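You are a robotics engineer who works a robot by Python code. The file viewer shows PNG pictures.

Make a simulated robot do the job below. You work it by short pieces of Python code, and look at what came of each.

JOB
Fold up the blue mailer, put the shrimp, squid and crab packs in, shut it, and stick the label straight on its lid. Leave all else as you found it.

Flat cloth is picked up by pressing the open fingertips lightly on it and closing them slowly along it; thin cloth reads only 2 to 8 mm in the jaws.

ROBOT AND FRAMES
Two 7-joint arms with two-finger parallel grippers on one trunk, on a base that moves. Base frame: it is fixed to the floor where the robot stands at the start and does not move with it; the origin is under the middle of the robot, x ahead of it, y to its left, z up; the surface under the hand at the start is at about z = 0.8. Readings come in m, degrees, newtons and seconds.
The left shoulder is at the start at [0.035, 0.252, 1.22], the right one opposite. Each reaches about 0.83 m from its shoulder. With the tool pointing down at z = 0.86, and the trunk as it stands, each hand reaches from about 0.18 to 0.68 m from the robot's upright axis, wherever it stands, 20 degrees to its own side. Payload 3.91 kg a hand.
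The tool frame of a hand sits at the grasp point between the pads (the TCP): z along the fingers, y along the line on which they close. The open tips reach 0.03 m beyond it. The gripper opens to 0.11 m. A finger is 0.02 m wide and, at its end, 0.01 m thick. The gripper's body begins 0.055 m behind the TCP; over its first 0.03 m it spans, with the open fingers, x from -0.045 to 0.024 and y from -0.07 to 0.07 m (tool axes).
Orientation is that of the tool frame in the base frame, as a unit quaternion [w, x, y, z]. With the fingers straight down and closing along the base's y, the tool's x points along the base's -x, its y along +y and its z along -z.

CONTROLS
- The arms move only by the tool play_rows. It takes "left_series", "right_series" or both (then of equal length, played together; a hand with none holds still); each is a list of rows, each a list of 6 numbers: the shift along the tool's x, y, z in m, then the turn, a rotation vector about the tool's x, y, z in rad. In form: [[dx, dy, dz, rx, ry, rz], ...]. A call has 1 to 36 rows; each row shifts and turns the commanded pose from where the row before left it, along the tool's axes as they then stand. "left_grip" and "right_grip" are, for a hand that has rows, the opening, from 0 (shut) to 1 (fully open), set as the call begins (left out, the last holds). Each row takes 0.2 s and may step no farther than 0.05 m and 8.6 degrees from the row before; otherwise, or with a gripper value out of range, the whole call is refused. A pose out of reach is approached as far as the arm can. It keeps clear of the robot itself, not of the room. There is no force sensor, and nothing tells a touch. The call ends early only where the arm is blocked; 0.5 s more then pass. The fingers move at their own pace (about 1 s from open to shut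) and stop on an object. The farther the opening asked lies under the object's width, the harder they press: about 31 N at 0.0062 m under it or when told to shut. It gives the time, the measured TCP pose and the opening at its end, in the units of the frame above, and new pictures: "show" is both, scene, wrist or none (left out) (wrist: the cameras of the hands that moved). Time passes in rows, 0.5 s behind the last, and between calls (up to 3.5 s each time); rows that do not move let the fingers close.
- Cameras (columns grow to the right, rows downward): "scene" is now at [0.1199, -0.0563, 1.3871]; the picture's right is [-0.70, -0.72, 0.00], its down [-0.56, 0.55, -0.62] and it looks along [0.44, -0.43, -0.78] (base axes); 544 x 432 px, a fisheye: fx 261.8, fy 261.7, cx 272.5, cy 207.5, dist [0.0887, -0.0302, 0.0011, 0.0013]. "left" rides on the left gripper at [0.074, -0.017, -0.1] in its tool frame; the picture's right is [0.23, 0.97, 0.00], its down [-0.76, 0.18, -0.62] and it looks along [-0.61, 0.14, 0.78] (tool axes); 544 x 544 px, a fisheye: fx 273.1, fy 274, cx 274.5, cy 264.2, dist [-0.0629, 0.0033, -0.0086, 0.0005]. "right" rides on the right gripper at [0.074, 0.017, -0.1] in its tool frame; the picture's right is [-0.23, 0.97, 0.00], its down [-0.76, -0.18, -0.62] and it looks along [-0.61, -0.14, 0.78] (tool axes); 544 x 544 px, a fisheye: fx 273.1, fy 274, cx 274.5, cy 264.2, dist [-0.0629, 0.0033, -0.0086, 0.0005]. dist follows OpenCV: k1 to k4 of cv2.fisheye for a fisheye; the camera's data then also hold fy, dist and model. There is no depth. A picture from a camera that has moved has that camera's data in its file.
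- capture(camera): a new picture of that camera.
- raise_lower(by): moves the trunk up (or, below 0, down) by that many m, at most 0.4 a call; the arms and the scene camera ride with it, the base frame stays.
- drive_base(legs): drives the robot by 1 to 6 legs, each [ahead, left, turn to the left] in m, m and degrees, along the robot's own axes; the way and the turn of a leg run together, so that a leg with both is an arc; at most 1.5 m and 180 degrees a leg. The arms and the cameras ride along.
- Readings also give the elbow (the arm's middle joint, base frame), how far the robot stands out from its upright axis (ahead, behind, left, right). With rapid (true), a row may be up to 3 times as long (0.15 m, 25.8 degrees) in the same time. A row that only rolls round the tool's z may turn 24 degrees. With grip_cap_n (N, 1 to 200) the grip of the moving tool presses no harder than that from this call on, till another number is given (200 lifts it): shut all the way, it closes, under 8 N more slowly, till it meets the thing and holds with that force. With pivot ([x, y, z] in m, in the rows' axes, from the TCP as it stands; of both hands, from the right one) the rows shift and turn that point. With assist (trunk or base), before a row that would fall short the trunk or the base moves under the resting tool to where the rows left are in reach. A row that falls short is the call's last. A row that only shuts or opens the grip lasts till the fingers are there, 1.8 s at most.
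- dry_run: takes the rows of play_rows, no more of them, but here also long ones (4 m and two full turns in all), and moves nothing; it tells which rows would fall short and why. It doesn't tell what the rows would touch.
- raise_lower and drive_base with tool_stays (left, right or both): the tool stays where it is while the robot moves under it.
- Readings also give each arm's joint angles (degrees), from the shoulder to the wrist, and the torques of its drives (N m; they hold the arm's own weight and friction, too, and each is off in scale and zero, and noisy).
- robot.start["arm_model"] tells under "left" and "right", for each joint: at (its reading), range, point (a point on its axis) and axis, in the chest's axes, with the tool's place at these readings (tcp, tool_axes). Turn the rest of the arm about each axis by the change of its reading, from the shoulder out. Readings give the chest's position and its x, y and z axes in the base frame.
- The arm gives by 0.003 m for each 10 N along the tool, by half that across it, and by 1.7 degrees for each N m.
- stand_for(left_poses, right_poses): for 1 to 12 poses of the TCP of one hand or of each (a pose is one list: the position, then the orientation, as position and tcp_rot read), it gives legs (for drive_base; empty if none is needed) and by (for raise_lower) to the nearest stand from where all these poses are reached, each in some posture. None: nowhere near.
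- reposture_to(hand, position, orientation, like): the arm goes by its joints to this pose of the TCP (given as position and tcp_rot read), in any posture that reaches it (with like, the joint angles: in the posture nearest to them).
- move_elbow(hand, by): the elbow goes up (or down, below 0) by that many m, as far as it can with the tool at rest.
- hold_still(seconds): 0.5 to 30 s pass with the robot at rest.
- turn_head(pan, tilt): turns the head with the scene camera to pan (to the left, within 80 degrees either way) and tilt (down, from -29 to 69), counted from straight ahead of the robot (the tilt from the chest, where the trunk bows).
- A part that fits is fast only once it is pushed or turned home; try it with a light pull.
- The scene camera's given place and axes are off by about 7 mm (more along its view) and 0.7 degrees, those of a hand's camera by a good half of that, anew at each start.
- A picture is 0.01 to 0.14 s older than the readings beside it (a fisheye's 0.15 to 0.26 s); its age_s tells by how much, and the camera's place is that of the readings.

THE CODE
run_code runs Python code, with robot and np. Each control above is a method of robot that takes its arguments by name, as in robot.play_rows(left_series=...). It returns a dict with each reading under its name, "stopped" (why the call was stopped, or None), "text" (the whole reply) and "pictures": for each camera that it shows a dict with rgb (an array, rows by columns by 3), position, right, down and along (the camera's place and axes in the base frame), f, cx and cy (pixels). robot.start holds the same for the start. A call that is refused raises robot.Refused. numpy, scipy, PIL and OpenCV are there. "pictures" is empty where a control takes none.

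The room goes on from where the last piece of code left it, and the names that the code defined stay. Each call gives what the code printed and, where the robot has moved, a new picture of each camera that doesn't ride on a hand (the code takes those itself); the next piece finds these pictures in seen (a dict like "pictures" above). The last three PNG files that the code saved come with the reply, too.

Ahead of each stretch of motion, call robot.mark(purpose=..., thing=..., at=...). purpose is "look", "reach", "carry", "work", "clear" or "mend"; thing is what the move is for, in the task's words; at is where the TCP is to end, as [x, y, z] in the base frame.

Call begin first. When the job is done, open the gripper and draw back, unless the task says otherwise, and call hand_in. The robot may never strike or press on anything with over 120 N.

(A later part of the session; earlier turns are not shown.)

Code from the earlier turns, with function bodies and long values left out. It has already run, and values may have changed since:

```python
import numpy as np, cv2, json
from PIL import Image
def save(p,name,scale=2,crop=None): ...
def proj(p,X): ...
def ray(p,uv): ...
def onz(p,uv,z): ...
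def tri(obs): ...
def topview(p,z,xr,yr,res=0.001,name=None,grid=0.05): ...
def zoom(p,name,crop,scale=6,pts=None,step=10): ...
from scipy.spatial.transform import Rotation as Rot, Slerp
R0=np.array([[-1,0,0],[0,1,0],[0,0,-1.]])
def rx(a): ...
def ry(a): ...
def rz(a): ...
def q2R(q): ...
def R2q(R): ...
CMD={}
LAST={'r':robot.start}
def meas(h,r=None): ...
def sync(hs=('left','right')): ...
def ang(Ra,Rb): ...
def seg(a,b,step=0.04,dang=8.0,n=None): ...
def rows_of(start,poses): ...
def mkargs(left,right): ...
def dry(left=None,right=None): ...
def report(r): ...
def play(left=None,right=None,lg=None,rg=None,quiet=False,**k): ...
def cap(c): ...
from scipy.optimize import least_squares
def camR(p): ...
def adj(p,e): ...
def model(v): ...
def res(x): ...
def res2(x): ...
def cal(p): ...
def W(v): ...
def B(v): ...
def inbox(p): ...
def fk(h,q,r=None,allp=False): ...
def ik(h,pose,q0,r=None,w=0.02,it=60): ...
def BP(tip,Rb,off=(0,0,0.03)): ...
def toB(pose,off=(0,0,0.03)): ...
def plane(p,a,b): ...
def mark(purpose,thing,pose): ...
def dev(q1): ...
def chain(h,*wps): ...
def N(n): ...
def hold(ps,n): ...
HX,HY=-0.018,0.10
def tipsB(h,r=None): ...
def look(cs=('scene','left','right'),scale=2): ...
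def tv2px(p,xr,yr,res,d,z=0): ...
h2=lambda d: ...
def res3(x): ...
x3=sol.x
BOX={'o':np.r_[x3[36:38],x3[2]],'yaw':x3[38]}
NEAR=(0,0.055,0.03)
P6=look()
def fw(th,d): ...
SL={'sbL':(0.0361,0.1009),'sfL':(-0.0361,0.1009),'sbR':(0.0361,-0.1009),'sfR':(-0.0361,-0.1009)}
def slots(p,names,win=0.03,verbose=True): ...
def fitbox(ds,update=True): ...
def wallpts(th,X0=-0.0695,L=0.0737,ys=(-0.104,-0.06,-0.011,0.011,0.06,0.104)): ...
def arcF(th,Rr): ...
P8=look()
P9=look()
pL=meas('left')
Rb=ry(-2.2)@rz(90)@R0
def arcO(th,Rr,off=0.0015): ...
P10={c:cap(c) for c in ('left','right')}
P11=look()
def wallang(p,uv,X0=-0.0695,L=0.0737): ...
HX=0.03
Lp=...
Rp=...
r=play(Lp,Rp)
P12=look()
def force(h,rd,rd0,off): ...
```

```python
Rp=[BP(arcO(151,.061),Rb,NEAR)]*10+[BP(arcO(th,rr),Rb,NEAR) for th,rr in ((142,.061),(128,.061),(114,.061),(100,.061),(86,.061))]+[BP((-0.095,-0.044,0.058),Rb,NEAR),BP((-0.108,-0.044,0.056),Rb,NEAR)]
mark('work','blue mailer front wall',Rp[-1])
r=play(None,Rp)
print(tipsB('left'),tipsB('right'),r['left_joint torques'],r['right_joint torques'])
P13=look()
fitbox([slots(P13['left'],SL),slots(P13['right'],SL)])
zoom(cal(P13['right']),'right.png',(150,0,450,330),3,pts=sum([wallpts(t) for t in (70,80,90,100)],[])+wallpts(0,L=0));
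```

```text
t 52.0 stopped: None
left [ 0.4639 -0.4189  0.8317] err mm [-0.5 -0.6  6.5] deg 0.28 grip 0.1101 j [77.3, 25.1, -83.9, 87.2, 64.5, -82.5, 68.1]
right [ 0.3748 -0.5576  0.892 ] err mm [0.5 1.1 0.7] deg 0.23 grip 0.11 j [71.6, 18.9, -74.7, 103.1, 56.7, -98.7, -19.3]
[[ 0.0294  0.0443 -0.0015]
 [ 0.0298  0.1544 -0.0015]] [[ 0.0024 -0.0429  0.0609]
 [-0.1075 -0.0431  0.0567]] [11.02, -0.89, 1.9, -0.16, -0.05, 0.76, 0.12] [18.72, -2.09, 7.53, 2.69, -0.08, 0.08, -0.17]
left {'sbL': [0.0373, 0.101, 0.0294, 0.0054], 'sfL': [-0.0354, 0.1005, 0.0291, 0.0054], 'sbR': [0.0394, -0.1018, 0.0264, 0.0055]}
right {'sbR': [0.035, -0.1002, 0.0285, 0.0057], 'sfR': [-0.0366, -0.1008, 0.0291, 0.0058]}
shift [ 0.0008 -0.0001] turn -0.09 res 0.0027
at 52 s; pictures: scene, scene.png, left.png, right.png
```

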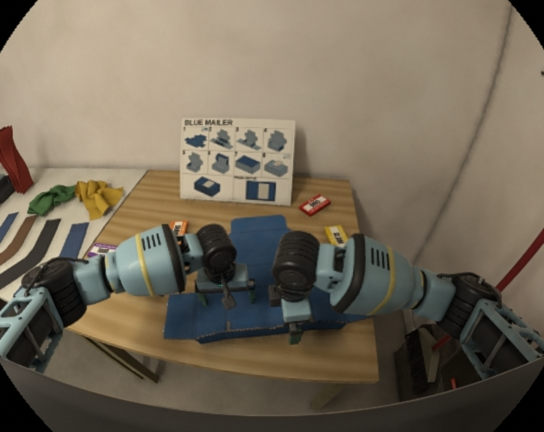

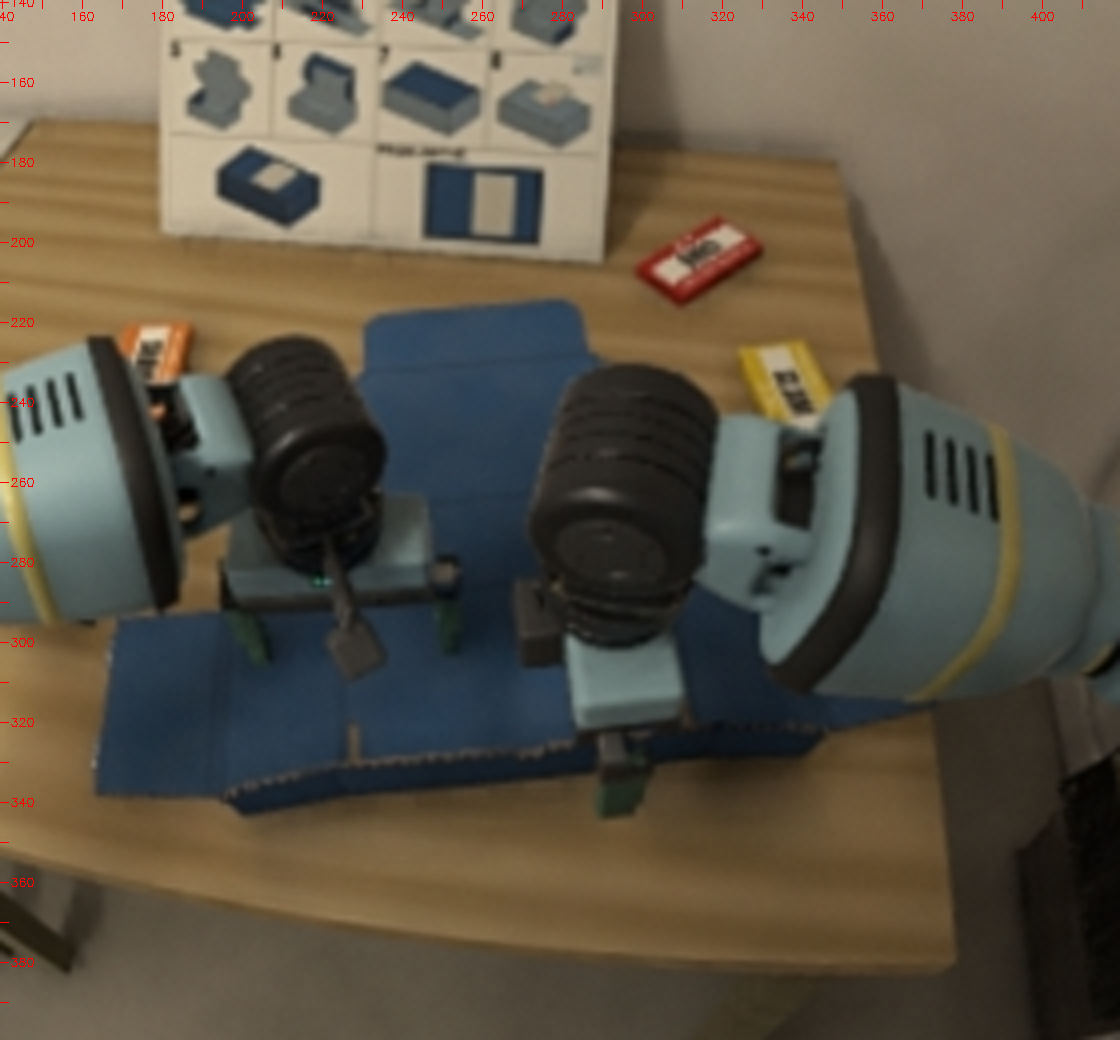

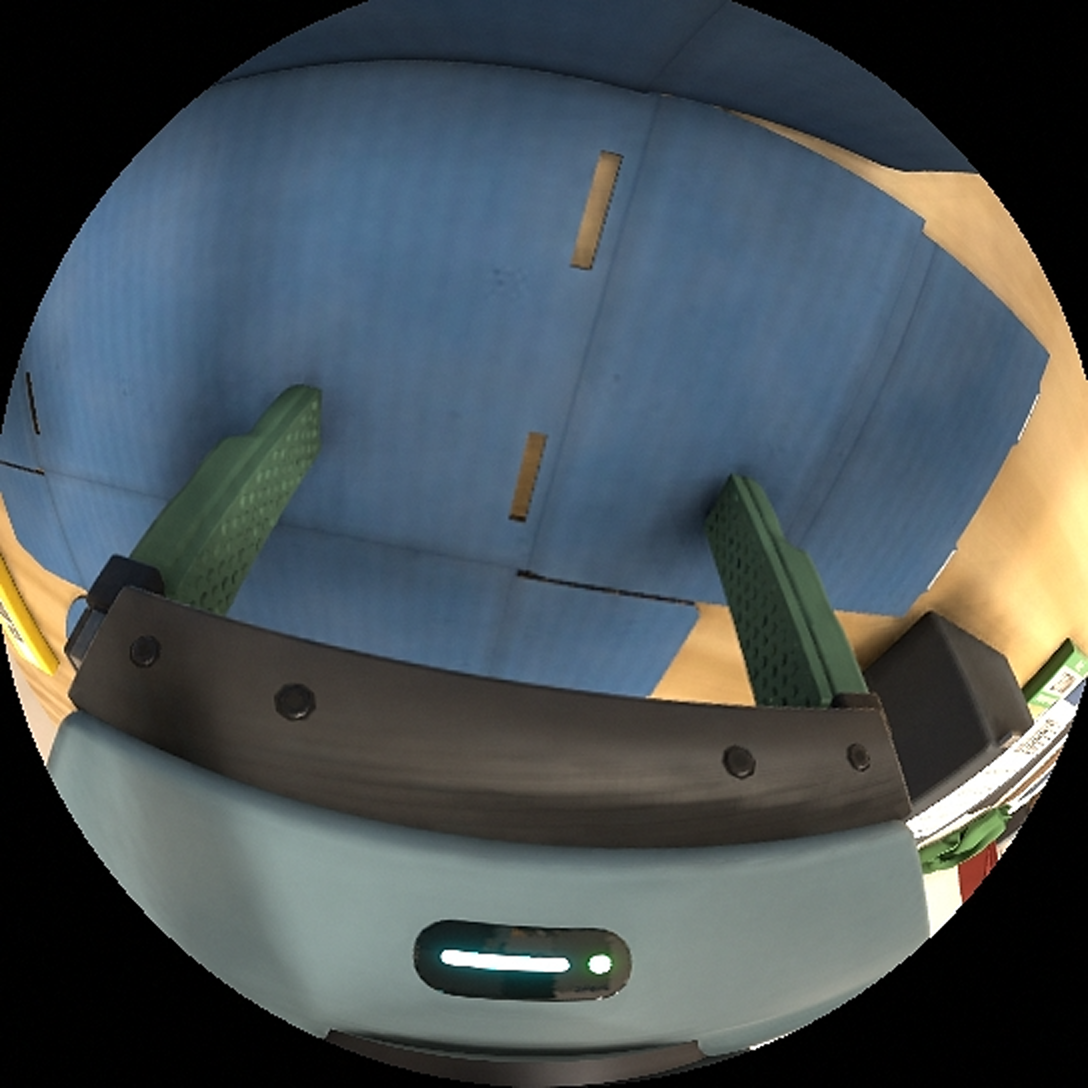

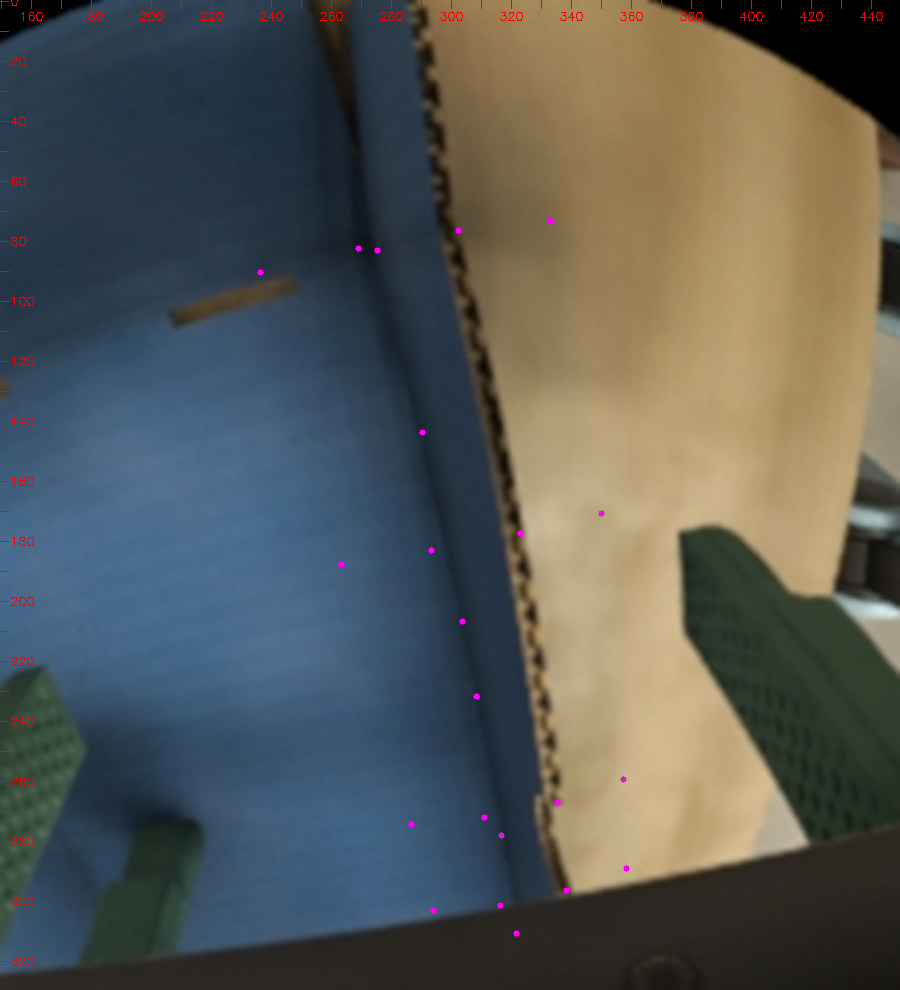

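```python
def hinge(pt,ax,a):
    Rm=Rot.from_rotvec(np.array(ax,float)*np.radians(a)).as_matrix();T=np.eye(4);T[:3,:3]=Rm;T[:3,3]=np.array(pt)-Rm@np.array(pt);return T
ZH=-0.0012
ST=dict(F=80,Bk=0,Lid=0,Tuck=0,eFL=0,eFR=0,eBL=0,eBR=0,wL=0,wR=0,oL=0,oR=0,sL=0,sR=0,iL=0,iR=0)
def frames(st):
    T={'base':np.eye(4)}
    T['F']=hinge((-0.0695,0,ZH),(0,1,0),st['F']);T['Bk']=hinge((0.0695,0,ZH),(0,-1,0),st['Bk'])
    T['Lid']=T['Bk']@hinge((0.144,0,ZH),(0,-1,0),st['Lid']);T['Tuck']=T['Lid']@hinge((0.279,0,ZH),(0,-1,0),st['Tuck'])
    for S_,s in (('L',1),('R',-1)):
        T['eF'+S_]=T['F']@hinge((0,s*0.1045,ZH),(s,0,0),st['eF'+S_]);T['eB'+S_]=T['Bk']@hinge((0,s*0.1045,ZH),(s,0,0),st['eB'+S_])
        T['w'+S_]=T['Lid']@hinge((0,s*0.096,ZH),(s,0,0),st['w'+S_])
        T['o'+S_]=hinge((0,s*0.1065,ZH),(s,0,0),st['o'+S_]);T['s'+S_]=T['o'+S_]@hinge((0,s*0.1824,ZH),(s,0,0),st['s'+S_]);T['i'+S_]=T['s'+S_]@hinge((0,s*0.1892,ZH),(s,0,0),st['i'+S_])
    return T
POLY={'base':[(-.0695,-.1065),(.0695,-.1065),(.0695,.1065),(-.0695,.1065)],'F':[(-.0695,-.1045),(-.1432,-.1045),(-.1432,.1045),(-.0695,.1045)],
'Bk':[(.0695,-.1045),(.144,-.1045),(.144,.1045),(.0695,.1045)],'Lid':[(.144,-.096),(.279,-.096),(.279,.096),(.144,.096)],
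'Tuck':[(.279,-.091),(.328,-.091),(.341,-.086),(.346,-.073),(.346,.073),(.341,.086),(.328,.091),(.279,.091)]}
ear=[(.0725,.1045),(.0725,.165),(.076,.1685),(.125,.1685),(.139,.144),(.1415,.1045)]
for S_,s in (('L',1),('R',-1)):
    POLY['eF'+S_]=[(-a,s*b) for a,b in ear];POLY['eB'+S_]=[(a,s*b) for a,b in ear]
    POLY['w'+S_]=[(a,s*b) for a,b in [(.146,.096),(.152,.113),(.165,.132),(.182,.149),(.2,.1617),(.247,.1617),(.27,.096)]]
    POLY['o'+S_]=[(a,s*b) for a,b in [(-.0702,.1065),(-.0702,.1824),(.0702,.1824),(.0702,.1065)]]
    POLY['s'+S_]=[(a,s*b) for a,b in [(-.0665,.1824),(-.0665,.1892),(.0665,.1892),(.0665,.1824)]]
    POLY['i'+S_]=[(a,s*b) for a,b in [(-.0665,.1892),(-.0628,.2614),(.0628,.2614),(.0665,.1892)]]
def PT(st,k,xy,z=ZH): return (frames({**ST,**st})[k]@np.array([xy[0],xy[1],z,1]))[:3]
def overlay(p,name,st={},crop=None,scale=2,keys=None):
    st={**ST,**st};T=frames(st);q=inbox(p);H,Wd=p['rgb'].shape[:2];crop=crop or (0,0,Wd,H)
    im=zoom(p,name,crop,scale);ov=im.copy()
    for k in (keys or POLY):
        v=np.array([(T[k]@np.array([a,b,ZH,1]))[:3] for a,b in POLY[k]]);v=np.vstack([v,v[:1]])
        pts=np.vstack([np.linspace(v[i],v[i+1],8) for i in range(len(v)-1)])
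        uv=proj(q,pts);ok=((pts-q['position'])@q['along'])>0.01
        uv=((uv-np.array(crop[:2])+0.5)*scale).astype(int)
        for i in range(len(uv)-1):
            if ok[i] and ok[i+1]: cv2.line(ov,tuple(map(int,uv[i])),tuple(map(int,uv[i+1])),(255,60,255),1,cv2.LINE_AA)
    Image.fromarray(cv2.addWeighted(im,0.35,ov,0.65,0)).save(name)
def fitang(names,ob,st={}):
    def f(v):
        s={**ST,**st,**dict(zip(names,v))}
        return np.concatenate([proj(inbox(p),PT(s,k,xy))[0]-np.array(uv) for p,k,xy,uv in ob])
    s=least_squares(f,[{**ST,**st}[n] for n in names]);print(dict(zip(names,s.x.round(1))),'res px',s.fun.round(1));return dict(zip(names,s.x))
print('held');fitang(['F','eFL'],[(P12['left'],'F',(-.1432,.1045),(297,203)),(P12['left'],'eFL',(-.125,.1685),(478.5,192)),(P12['left'],'eFL',(-.076,.1685),(466,87)),(P12['left'],'eFL',(-.139,.144),(416,211))],{'F':150})
print('rest');fitang(['eFL'],[(P13['left'],'eFL',(-.0725,.165),(450,85))],{'F':80.5})
overlay(P13['scene'],'a.png',{'F':80.5,'eFL':-12,'eFR':-12},(140,190,400,370),4)
overlay(P12['left'],'b.png',{'F':150,'eFL':-20,'eFR':-20})
overlay(P13['left'],'c.png',{'F':80.5,'eFL':-12,'eFR':-12})
```

```text
held
{'F': np.float64(146.7), 'eFL': np.float64(-23.4)} res px [ 0.4 -2.3  0.5  0.1  2.6  1.6  0.2  1.5]
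rest
{'eFL': np.float64(-6.4)} res px [-8.6 -0.3]
at 52 s; pictures: a.png, b.png, c.png
```

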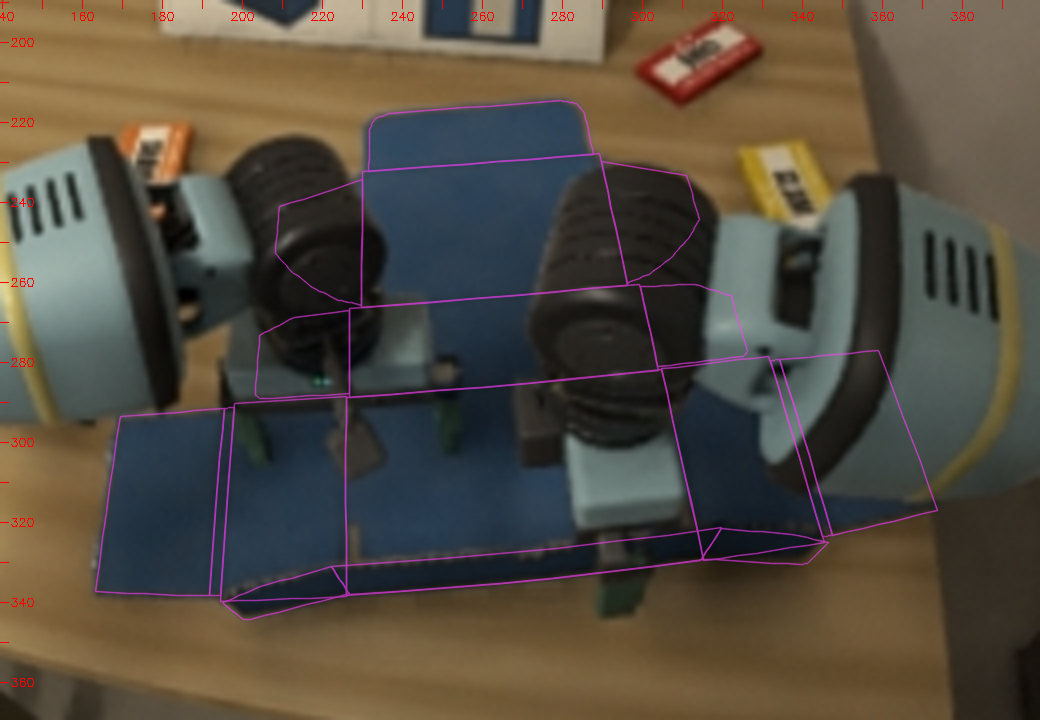

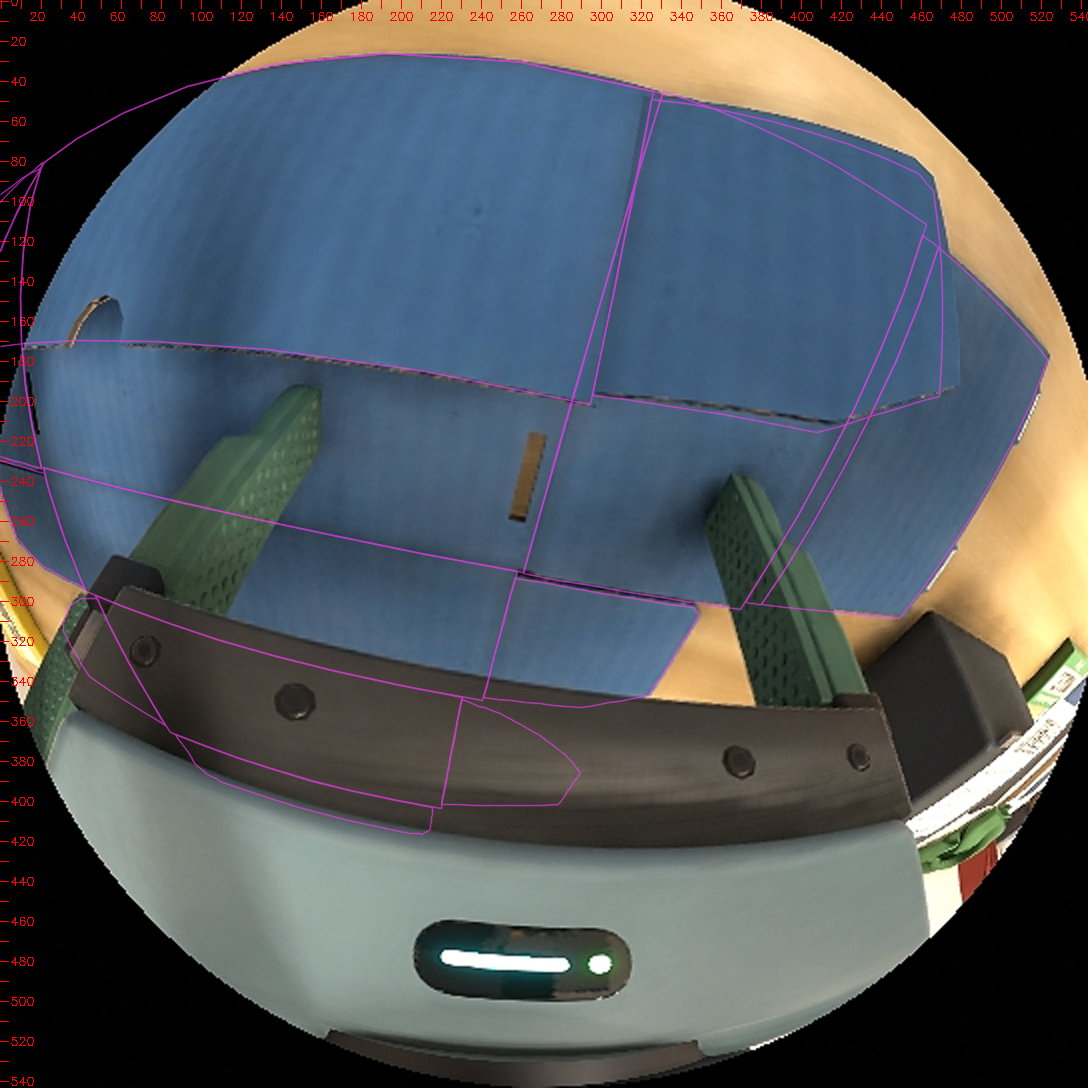

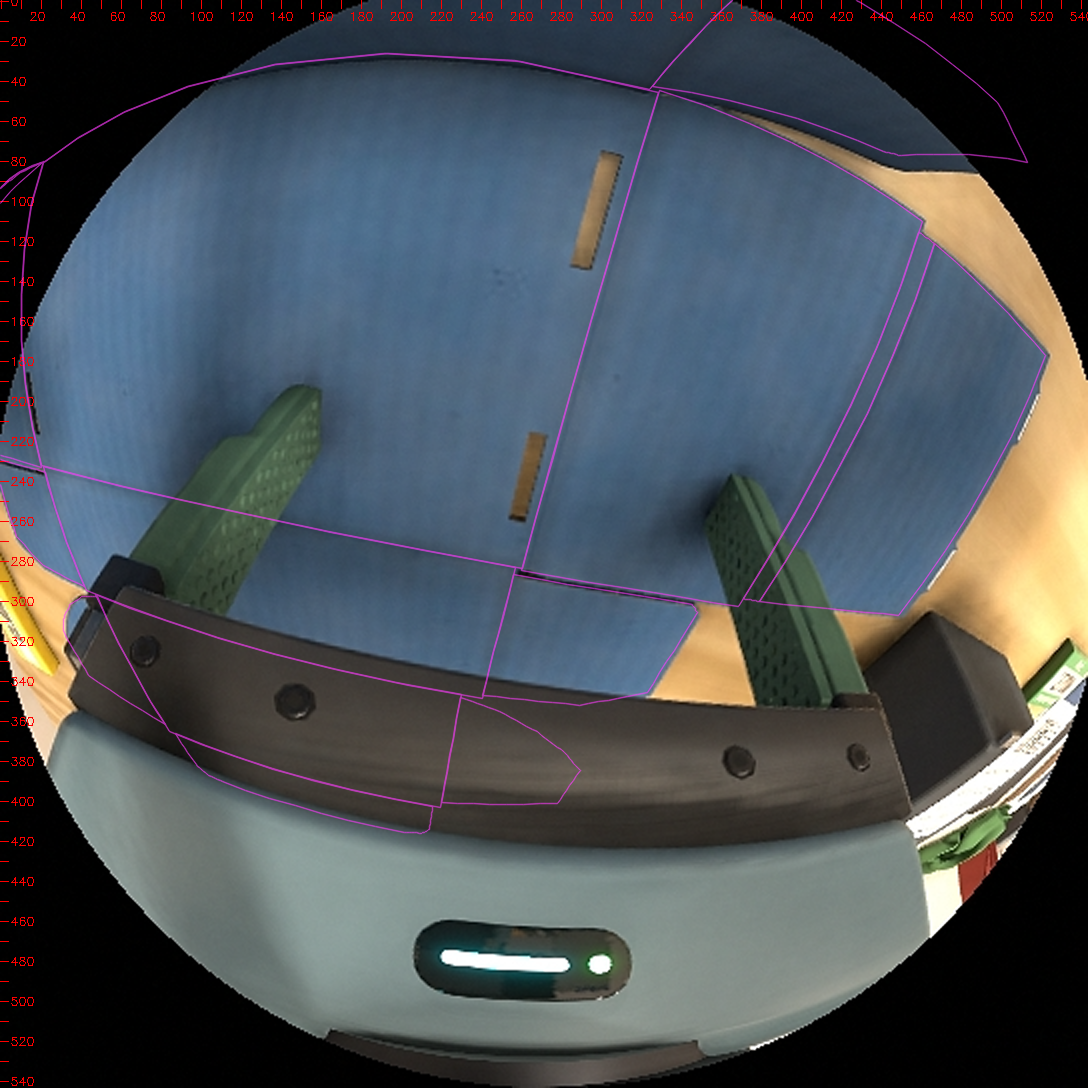

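```python
ST.update(F=80.5,eFL=-10,eFR=-10)
OLD={'o':x3[:3].copy(),'yaw':x3[3]}
def T4(Rm,t):
    T=np.eye(4);T[:3,:3]=Rm;T[:3,3]=t;return T
def Tbox(b=None):
    b=b or BOX;return T4(rz(b['yaw']),b['o'])
def P2T(p): return T4(p[1],p[0])
def T2P(T): return (T[:3,3].copy(),T[:3,:3].copy())
BOX2={'o':(Tbox(OLD)@[-0.055,-0.02,0,1])[:3],'yaw':-8.5}
print(BOX,BOX2)
# grips in the flat blank's coordinates: tool pose at the TCP
GF=T4(np.stack([[0,1,0],[0,0,1],[1,0,0]],1).astype(float),(-0.0695-0.06,-0.035,ZH))   # left on the front wall
GW=T4(np.stack([[-1,0,0],[0,0,1],[0,1,0]],1).astype(float),(0.222,-0.148,ZH))         # right on the wing
print(np.linalg.det(GF[:3,:3]),np.linalg.det(GW[:3,:3]),(frames(ST)['F']@GF).round(3),(ry(-9.5)@rz(-90)@R0).round(3))
def rollT(a): return hinge((0,0.168,-0.0025),(-1,0,0),a)
def wingpose(b,roll,th,ph,be,G=None): return T2P(Tbox(b)@rollT(roll)@frames({**ST,'Bk':th,'Lid':ph,'wR':be})['wR']@(GW if G is None else G))
def shifted(r,d):
    r=dict(r);h=np.radians(r['robot x, y, heading'][2]);r['chest position']=np.array(r['chest position'])+d*np.array([np.cos(h),np.sin(h),0]);return r
for d in (0.06,0.09):
    r2=shifted(LAST['r'],d);q=[73,14,-41,33,97,-78,-2];print('step',d)
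    for a in ((14,0,0,16),(0,28,0,16),(0,45,-3,10),(0,70,-5,3),(0,100,-6,0),(0,125,-8,-6),(0,147,-10,-12)):
        pz=wingpose(BOX2,*a);q,e,el=ik('right',pz,q,r=r2,w=0.05,it=80);print(a,q.round(),round(e,4),el.round(2),'tcp',pz[0].round(3))
    pz=T2P(Tbox(BOX2)@rollT(14)@frames(ST)['F']@GF);print('left',ik('left',pz,LAST['r']['left_joint angles'],r=r2,w=0.05))
```

```text
{'o': array([ 0.431 , -0.5171,  0.8032]), 'yaw': np.float64(-2.468470657143263)} {'o': array([ 0.3904, -0.5357,  0.8032]), 'yaw': -8.5}
1.0 1.0 [[ 0.     0.986  0.165 -0.079]
 [ 1.     0.     0.    -0.035]
 [ 0.     0.165 -0.986  0.058]
 [ 0.     0.     0.     1.   ]] [[-0.     0.986  0.165]
 [ 1.     0.     0.   ]
 [-0.     0.165 -0.986]]
step 0.06
(14, 0, 0, 16) [ 62.  22. -37.  54. 100. -78.   5.] 0.0 [ 0.26 -0.87  1.02] tcp [ 0.59  -0.7    0.892]
(0, 28, 0, 16) [ 49.  22. -22.  61. 106. -75. -28.] 0.0 [ 0.21 -0.86  0.97] tcp [ 0.564 -0.709  0.886]
(0, 45, -3, 10) [ 43.  22. -16.  68. 108. -78. -39.] 0.0 [ 0.18 -0.86  0.96] tcp [ 0.541 -0.707  0.914]
(0, 70, -5, 3) [ 36.  22. -11.  80. 112. -81. -58.] 0.0 [ 0.15 -0.86  0.94] tcp [ 0.493 -0.701  0.944]
(0, 100, -6, 0) [ 24.  25.  -7.  96. 114. -81. -84.] 0.0 [ 0.08 -0.87  0.92] tcp [ 0.419 -0.69   0.953]
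(0, 125, -8, -6) [  17.   28.   -7.  102.  114.  -83. -108.] 0.0 [ 0.05 -0.88  0.93] tcp [ 0.365 -0.681  0.935]
(0, 147, -10, -12) [  12.   30.   -9.  106.  110.  -84. -130.] 0.0 [ 0.02 -0.89  0.93] tcp [ 0.327 -0.675  0.904]
left (array([  86.3263,   15.0823, -100.1299,  125.9582,   51.5227,  -80.202 ,
         25.1092]), np.float64(3.6346476941599244e-16), array([ 0.4205, -0.2117,  1.1068]))
step 0.09
(14, 0, 0, 16) [ 57.  27. -37.  65. 100. -75.   9.] 0.0 [ 0.26 -0.89  1.01] tcp [ 0.59  -0.7    0.892]
(0, 28, 0, 16) [ 43.  25. -22.  70. 106. -73. -25.] 0.0 [ 0.21 -0.88  0.96] tcp [ 0.564 -0.709  0.886]
(0, 45, -3, 10) [ 37.  24. -15.  77. 109. -76. -37.] 0.0 [ 0.18 -0.87  0.95] tcp [ 0.541 -0.707  0.914]
(0, 70, -5, 3) [ 30.  24. -10.  87. 113. -80. -57.] 0.0 [ 0.15 -0.87  0.93] tcp [ 0.493 -0.701  0.944]
(0, 100, -6, 0) [ 18.  26.  -5. 102. 114. -80. -83.] 0.0 [ 0.08 -0.87  0.92] tcp [ 0.419 -0.69   0.953]
(0, 125, -8, -6) [  11.   29.   -6.  108.  114.  -82. -108.] 0.0 [ 0.05 -0.88  0.93] tcp [ 0.365 -0.681  0.935]
(0, 147, -10, -12) [   6.   31.   -7.  111.  109.  -83. -130.] 0.0 [ 0.02 -0.89  0.93] tcp [ 0.327 -0.675  0.904]
left (array([  85.9323,   13.0953, -102.2635,  129.7135,   49.3141,  -82.523 ,
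         30.7528]), np.float64(1.3859797968671421e-16), array([ 0.4491, -0.2273,  1.1031]))
at 52 s; pictures: none, as the robot has not moved
```

```python
def along(pose,v): return (pose[0]+pose[1]@np.array(v,float),pose[1])
def up(pose,dz): return (pose[0]+np.array([0,0,dz]),pose[1])
def blend(a,b,t): return (a[0]+(b[0]-a[0])*t,a[1]@Rot.from_rotvec(Rot.from_matrix(a[1].T@b[1]).as_rotvec()*t).as_matrix())
def curve(h,pts,Rend,n,ease=True,Rstart=None,r0=0,r1=1):
    "smooth Bezier from the commanded pose through control points, turning on the way"
    c=[CMD[h][0]]+[np.array(p,float) for p in pts];Ra=CMD[h][1];out=[]
    for i in range(1,n+1):
        t=i/n;s=(0.5*t+0.5*(3*t*t-2*t**3)) if ease else t
        q=list(c)
        while len(q)>1: q=[a+(b-a)*s for a,b in zip(q[:-1],q[1:])]
        u=np.clip((t-r0)/(r1-r0),0,1)
        out.append((q[0],blend((q[0],Ra),(q[0],Rend),u)[1]))
    return out
gl=T2P(Tbox()@frames(ST)['F']@GF);preL=along(gl,(0,0,-0.07))
ins=along(wingpose(BOX2,14,0,0,16),(0,-0.008,0));preR=along(ins,(0,0,-0.08))
hd=rz(-8.5)@[1,0,0];preR0=(preR[0]-0.06*hd,preR[1])
Rp=curve('right',[CMD['right'][0]+[0,0,0.11],preR0[0]+[-0.08,0,0.07],preR0[0]],preR0[1],17,r0=0.08)
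Lp=curve('left',[CMD['left'][0]+[0,0,0.13],preL[0]+[0.03,0.08,0.03],preL[0]],preL[1],17,r0=0.2)
for a,b in zip(Lp[::2],Rp[::2]): print(toB(a)[0],toB(b,NEAR)[0],toB(b,(0,-0.055,0.03))[0])
dry(Lp,Rp);
```

```text
[0.0287 0.0999 0.005 ] [-0.1085 -0.0448  0.0669] [ 0.0015 -0.0446  0.0712]
[0.0247 0.0975 0.0364] [-0.1067 -0.042   0.0982] [ 0.0018 -0.0589  0.0923]
[0.0144 0.0907 0.0678] [-0.0963 -0.0513  0.1307] [ 0.0059 -0.0869  0.1108]
[-0.0029  0.0779  0.0925] [-0.075  -0.0758  0.1567] [ 0.016  -0.1269  0.1217]
[-0.0249  0.0586  0.1073] [-0.0439 -0.1097  0.1722] [ 0.0318 -0.1718  0.122 ]
[-0.0475  0.0346  0.1123] [-0.0059 -0.1436  0.1766] [ 0.0512 -0.2118  0.112 ]
[-0.0664  0.0085  0.1098] [ 0.0346 -0.1692  0.1722] [ 0.0712 -0.2382  0.0947]
[-0.0793 -0.016   0.1037] [ 0.0731 -0.1833  0.1631] [ 0.0883 -0.2477  0.0752]
[-0.086  -0.035   0.0974] [ 0.1053 -0.1892  0.1543] [ 0.0995 -0.2439  0.0591]
every row is in reach
at 52 s; pictures: scene
```

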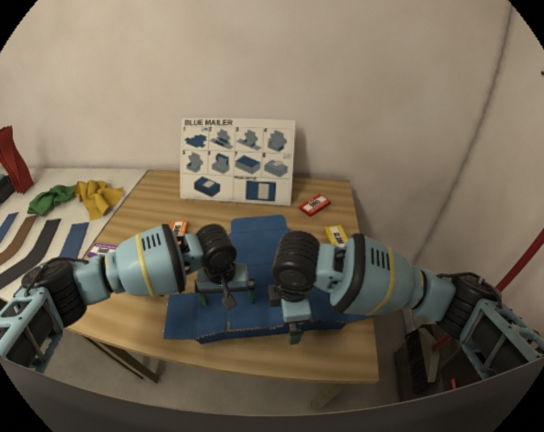

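```python
mark('reach','blue mailer front wall and lid wing',preL)
r=play(Lp,Rp,rg=0.55)
r=robot.drive_base(legs=[[0.06,0,0]],tool_stays='left');LAST['r']=r;print(r['text']);sync()
print(toB(CMD['left'])[0],(CMD['right'][0]-preR[0]))
P14=look()
fitbox([slots(P14['left'],SL),slots(P14['right'],SL)],update=False)
overlay(P14['left'],'left.png');overlay(P14['right'],'right.png');overlay(P14['scene'],'scene.png',{},(140,190,420,420),4)
```

```text
t 56.6 stopped: None
left [ 0.3392 -0.5498  0.9295] err mm [ 0.6 -1.7 -0.7] deg 0.34 grip 0.1102 j [91.6, 7.8, -94.3, 105.8, 65.5, -90.5, 14.6]
right [ 0.5193 -0.7615  0.9257] err mm [-0.9  2.   0.8] deg 0.28 grip 0.0607 j [62.6, 28.4, -30.7, 55.3, 100.6, -85.7, 4.4]
clock: 58.3
left_position: [0.3382, -0.5484, 0.9281]
left_tcp_rot: [0.057, 0.721, 0.689, 0.056]
left_grip_width: 0.1102
left_joint angles: [89.5, 6.4, -95.6, 115.2, 63.6, -94.5, 24.8]
left_joint torques: [15.14, -2.67, 6.58, 0.76, -0.02, -0.07, -0.08]
left_elbow: [0.4265, -0.2655, 1.1222]
right_position: [0.5795, -0.7699, 0.924]
right_tcp_rot: [0.038, 0.065, 0.863, 0.5]
right_grip_width: 0.0607
right_joint angles: [62.7, 28.3, -30.7, 55.2, 100.6, -85.8, 4.4]
right_joint torques: [22.42, 2.5, 5.18, 4.83, 1.07, 0.27, -0.12]
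right_elbow: [0.2498, -0.8974, 1.0338]
trunk travel left (down, up): [-0.475, 0.039]
robot x, y, heading: [0.0395, -0.4693, -8.3]
stands out: [0.624, 0.28, 0.325, 0.473]
chest position: [0.0548, -0.4707, 1.2271]
chest axes: [[0.9502, -0.1397, -0.2787], [0.1455, 0.9894, 0.0], [0.2757, -0.0406, 0.9604]]
head pan, tilt: [-0.1, 40.0]
[-0.0866 -0.0353  0.0953] [-0.      0.0025 -0.0009]
left {'sbL': [0.0331, 0.1008, 0.0294, 0.006], 'sfL': [-0.0391, 0.0997, 0.0288, 0.0053], 'sfR': [-0.0373, -0.1019, 0.0294, 0.0062]}
right {'sbR': [0.0439, -0.1019, 0.0288, 0.0052]}
shift [ 0.0001 -0.0008] turn 1.62 res 0.0048
at 58 s; pictures: scene, left.png, right.png, scene.png
```

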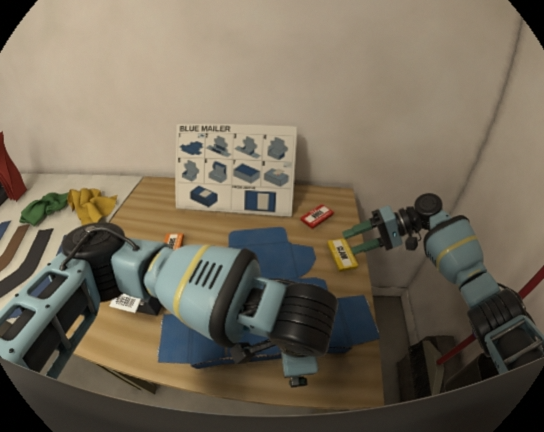

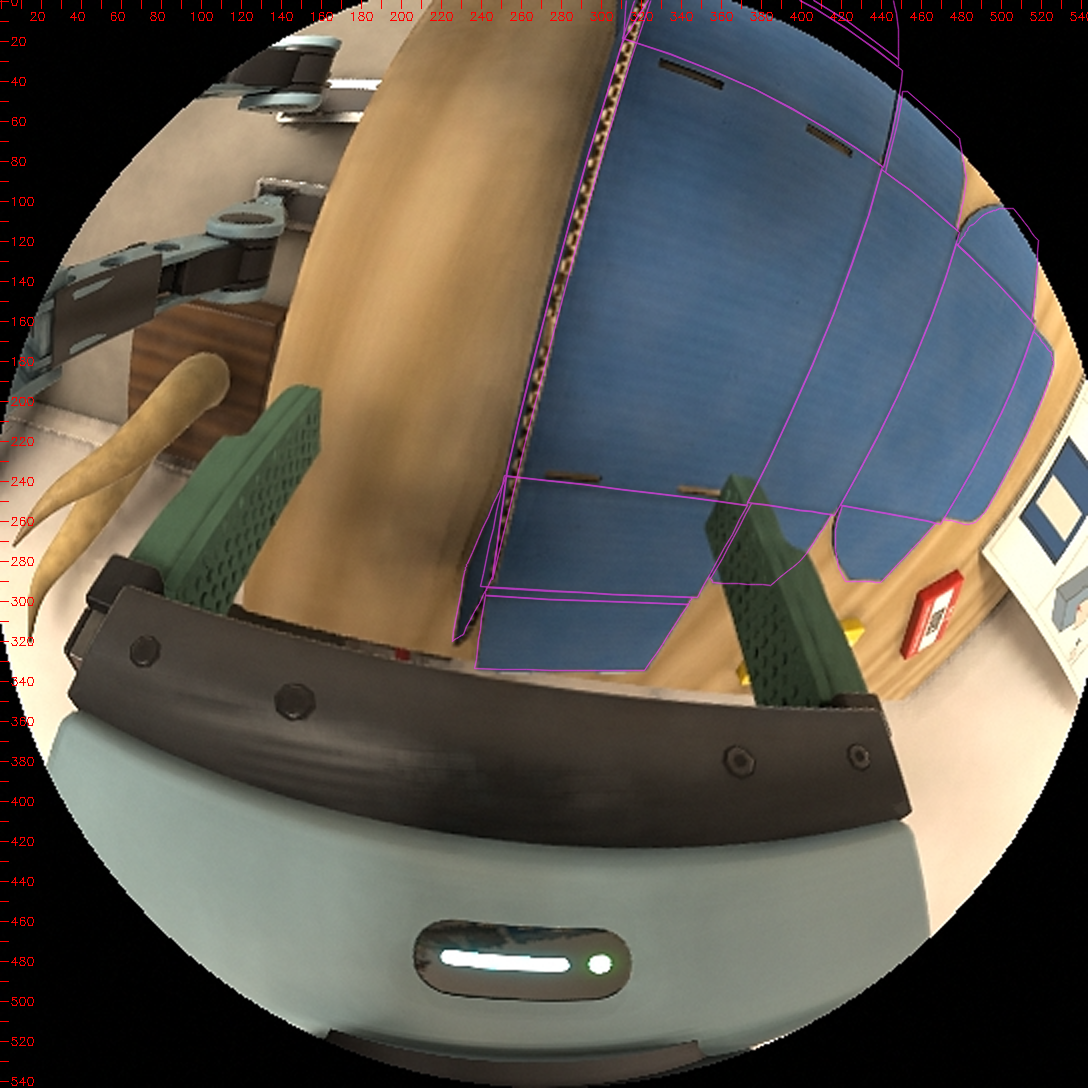

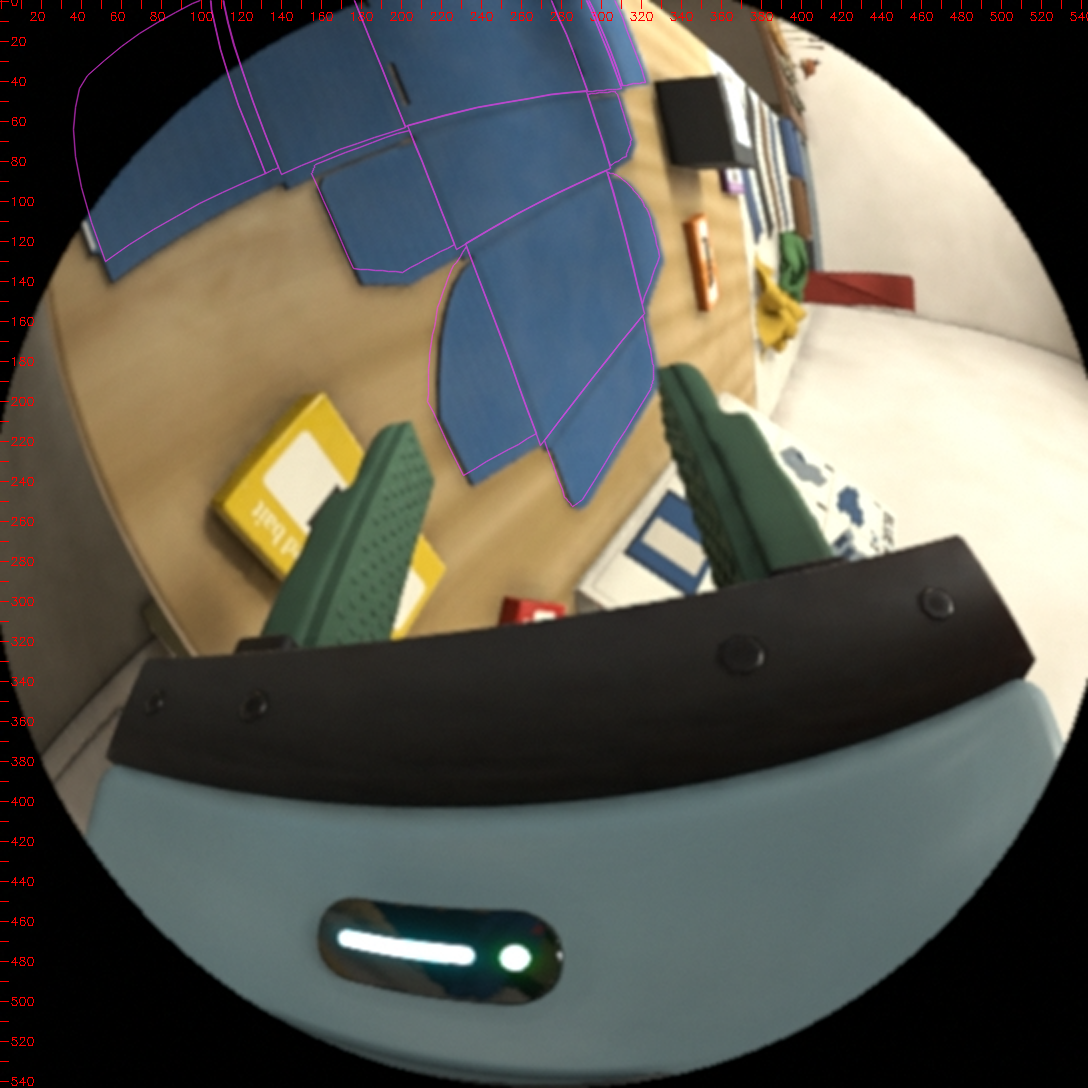

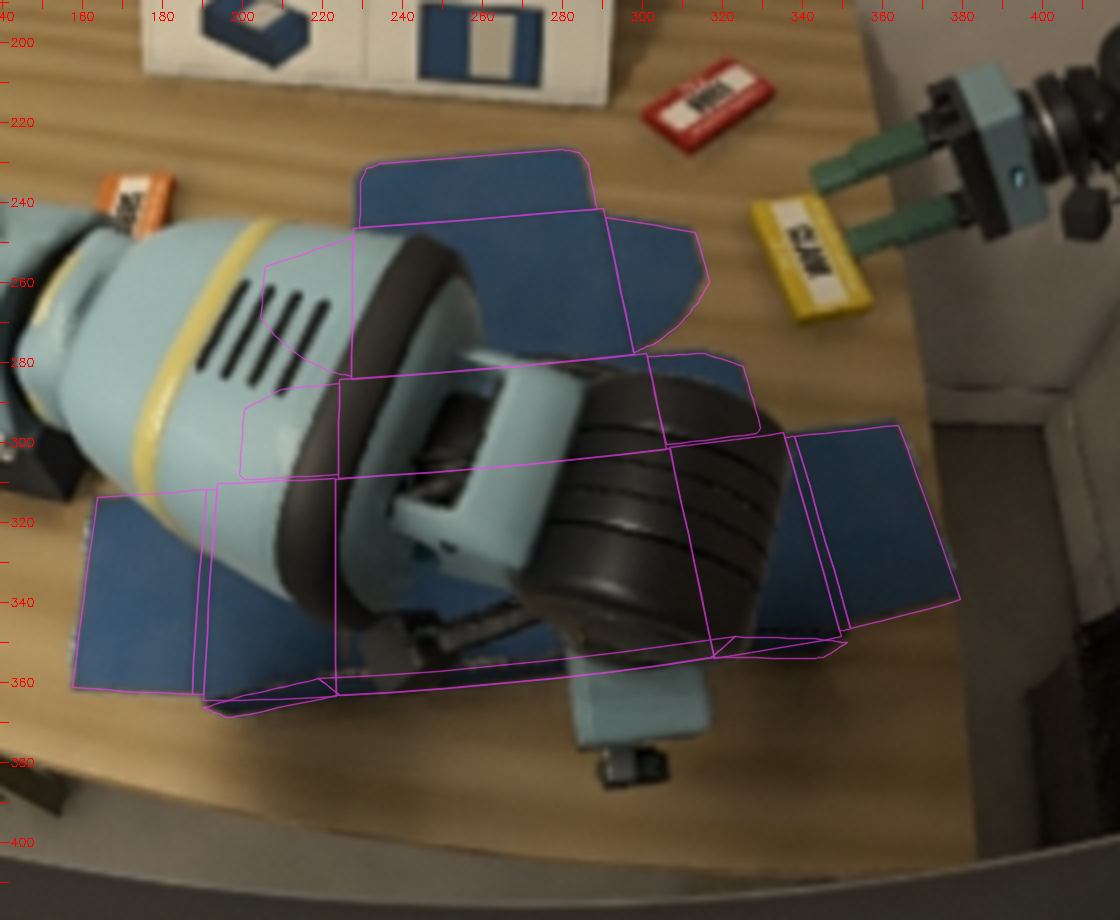

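```python
Lp=chain('left',(gl,N(5)))
mark('reach','blue mailer front wall',gl)
r=play(Lp,lg=0.3)
r=play([gl],lg=0.0)
def boxmix(t): return {'o':BOX['o']+(BOX2['o']-BOX['o'])*t,'yaw':BOX['yaw']+(BOX2['yaw']-BOX['yaw'])*t}
Lp=[T2P(Tbox(boxmix(t))@rollT(a)@frames(ST)['F']@GF) for t,a in ((0.02,1.5),(0.1,3.5),(0.24,6),(0.42,8),(0.6,10),(0.76,11.5),(0.9,13),(0.98,14),(1,14))]
dry(Lp)
mark('carry','blue mailer',Lp[-1])
r=play(Lp)
BOX=dict(BOX2)
EXTRA={'T':rollT(14)}
_frames=frames
def frames(st):
    T=_frames(st);return {k:EXTRA['T']@v for k,v in T.items()}
P15=look()
overlay(P15['left'],'left.png');overlay(P15['right'],'right.png');overlay(P15['scene'],'scene.png',{},(140,190,420,420),4)
```

```text
t 59.8 stopped: None
left [ 0.351  -0.5499  0.8627] err mm [ 0.8 -1.3  1.5] deg 0.35 grip 0.0332 j [84.3, 6.9, -101.3, 108.5, 56.0, -88.2, 21.3]
right [ 0.5794 -0.7702  0.9253] err mm [-0.1 -0.3  1.3] deg 0.16 grip 0.0607 j [62.6, 28.4, -30.7, 55.2, 100.6, -85.7, 4.4]
t 60.5 stopped: None
left [ 0.3512 -0.5494  0.8621] err mm [ 1.  -0.8  0.9] deg 0.49 grip 0.0026 j [84.2, 7.2, -101.2, 108.9, 55.6, -87.9, 21.5]
right [ 0.5793 -0.7702  0.9251] err mm [-0.2 -0.3  1.1] deg 0.0 grip 0.0607 j [62.6, 28.4, -30.7, 55.2, 100.6, -85.7, 4.4]
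every row is in reach
t 62.6 stopped: None
left [ 0.31   -0.5372  0.9086] err mm [0.2 0.9 0.1] deg 0.28 grip 0.0026 j [84.9, 15.0, -98.7, 126.1, 50.8, -82.2, 24.3]
right [ 0.5794 -0.7702  0.9251] err mm [-0.1 -0.3  1.1] deg 0.0 grip 0.0607 j [62.6, 28.3, -30.7, 55.2, 100.6, -85.7, 4.4]
at 63 s; pictures: scene, left.png, right.png, scene.png
```

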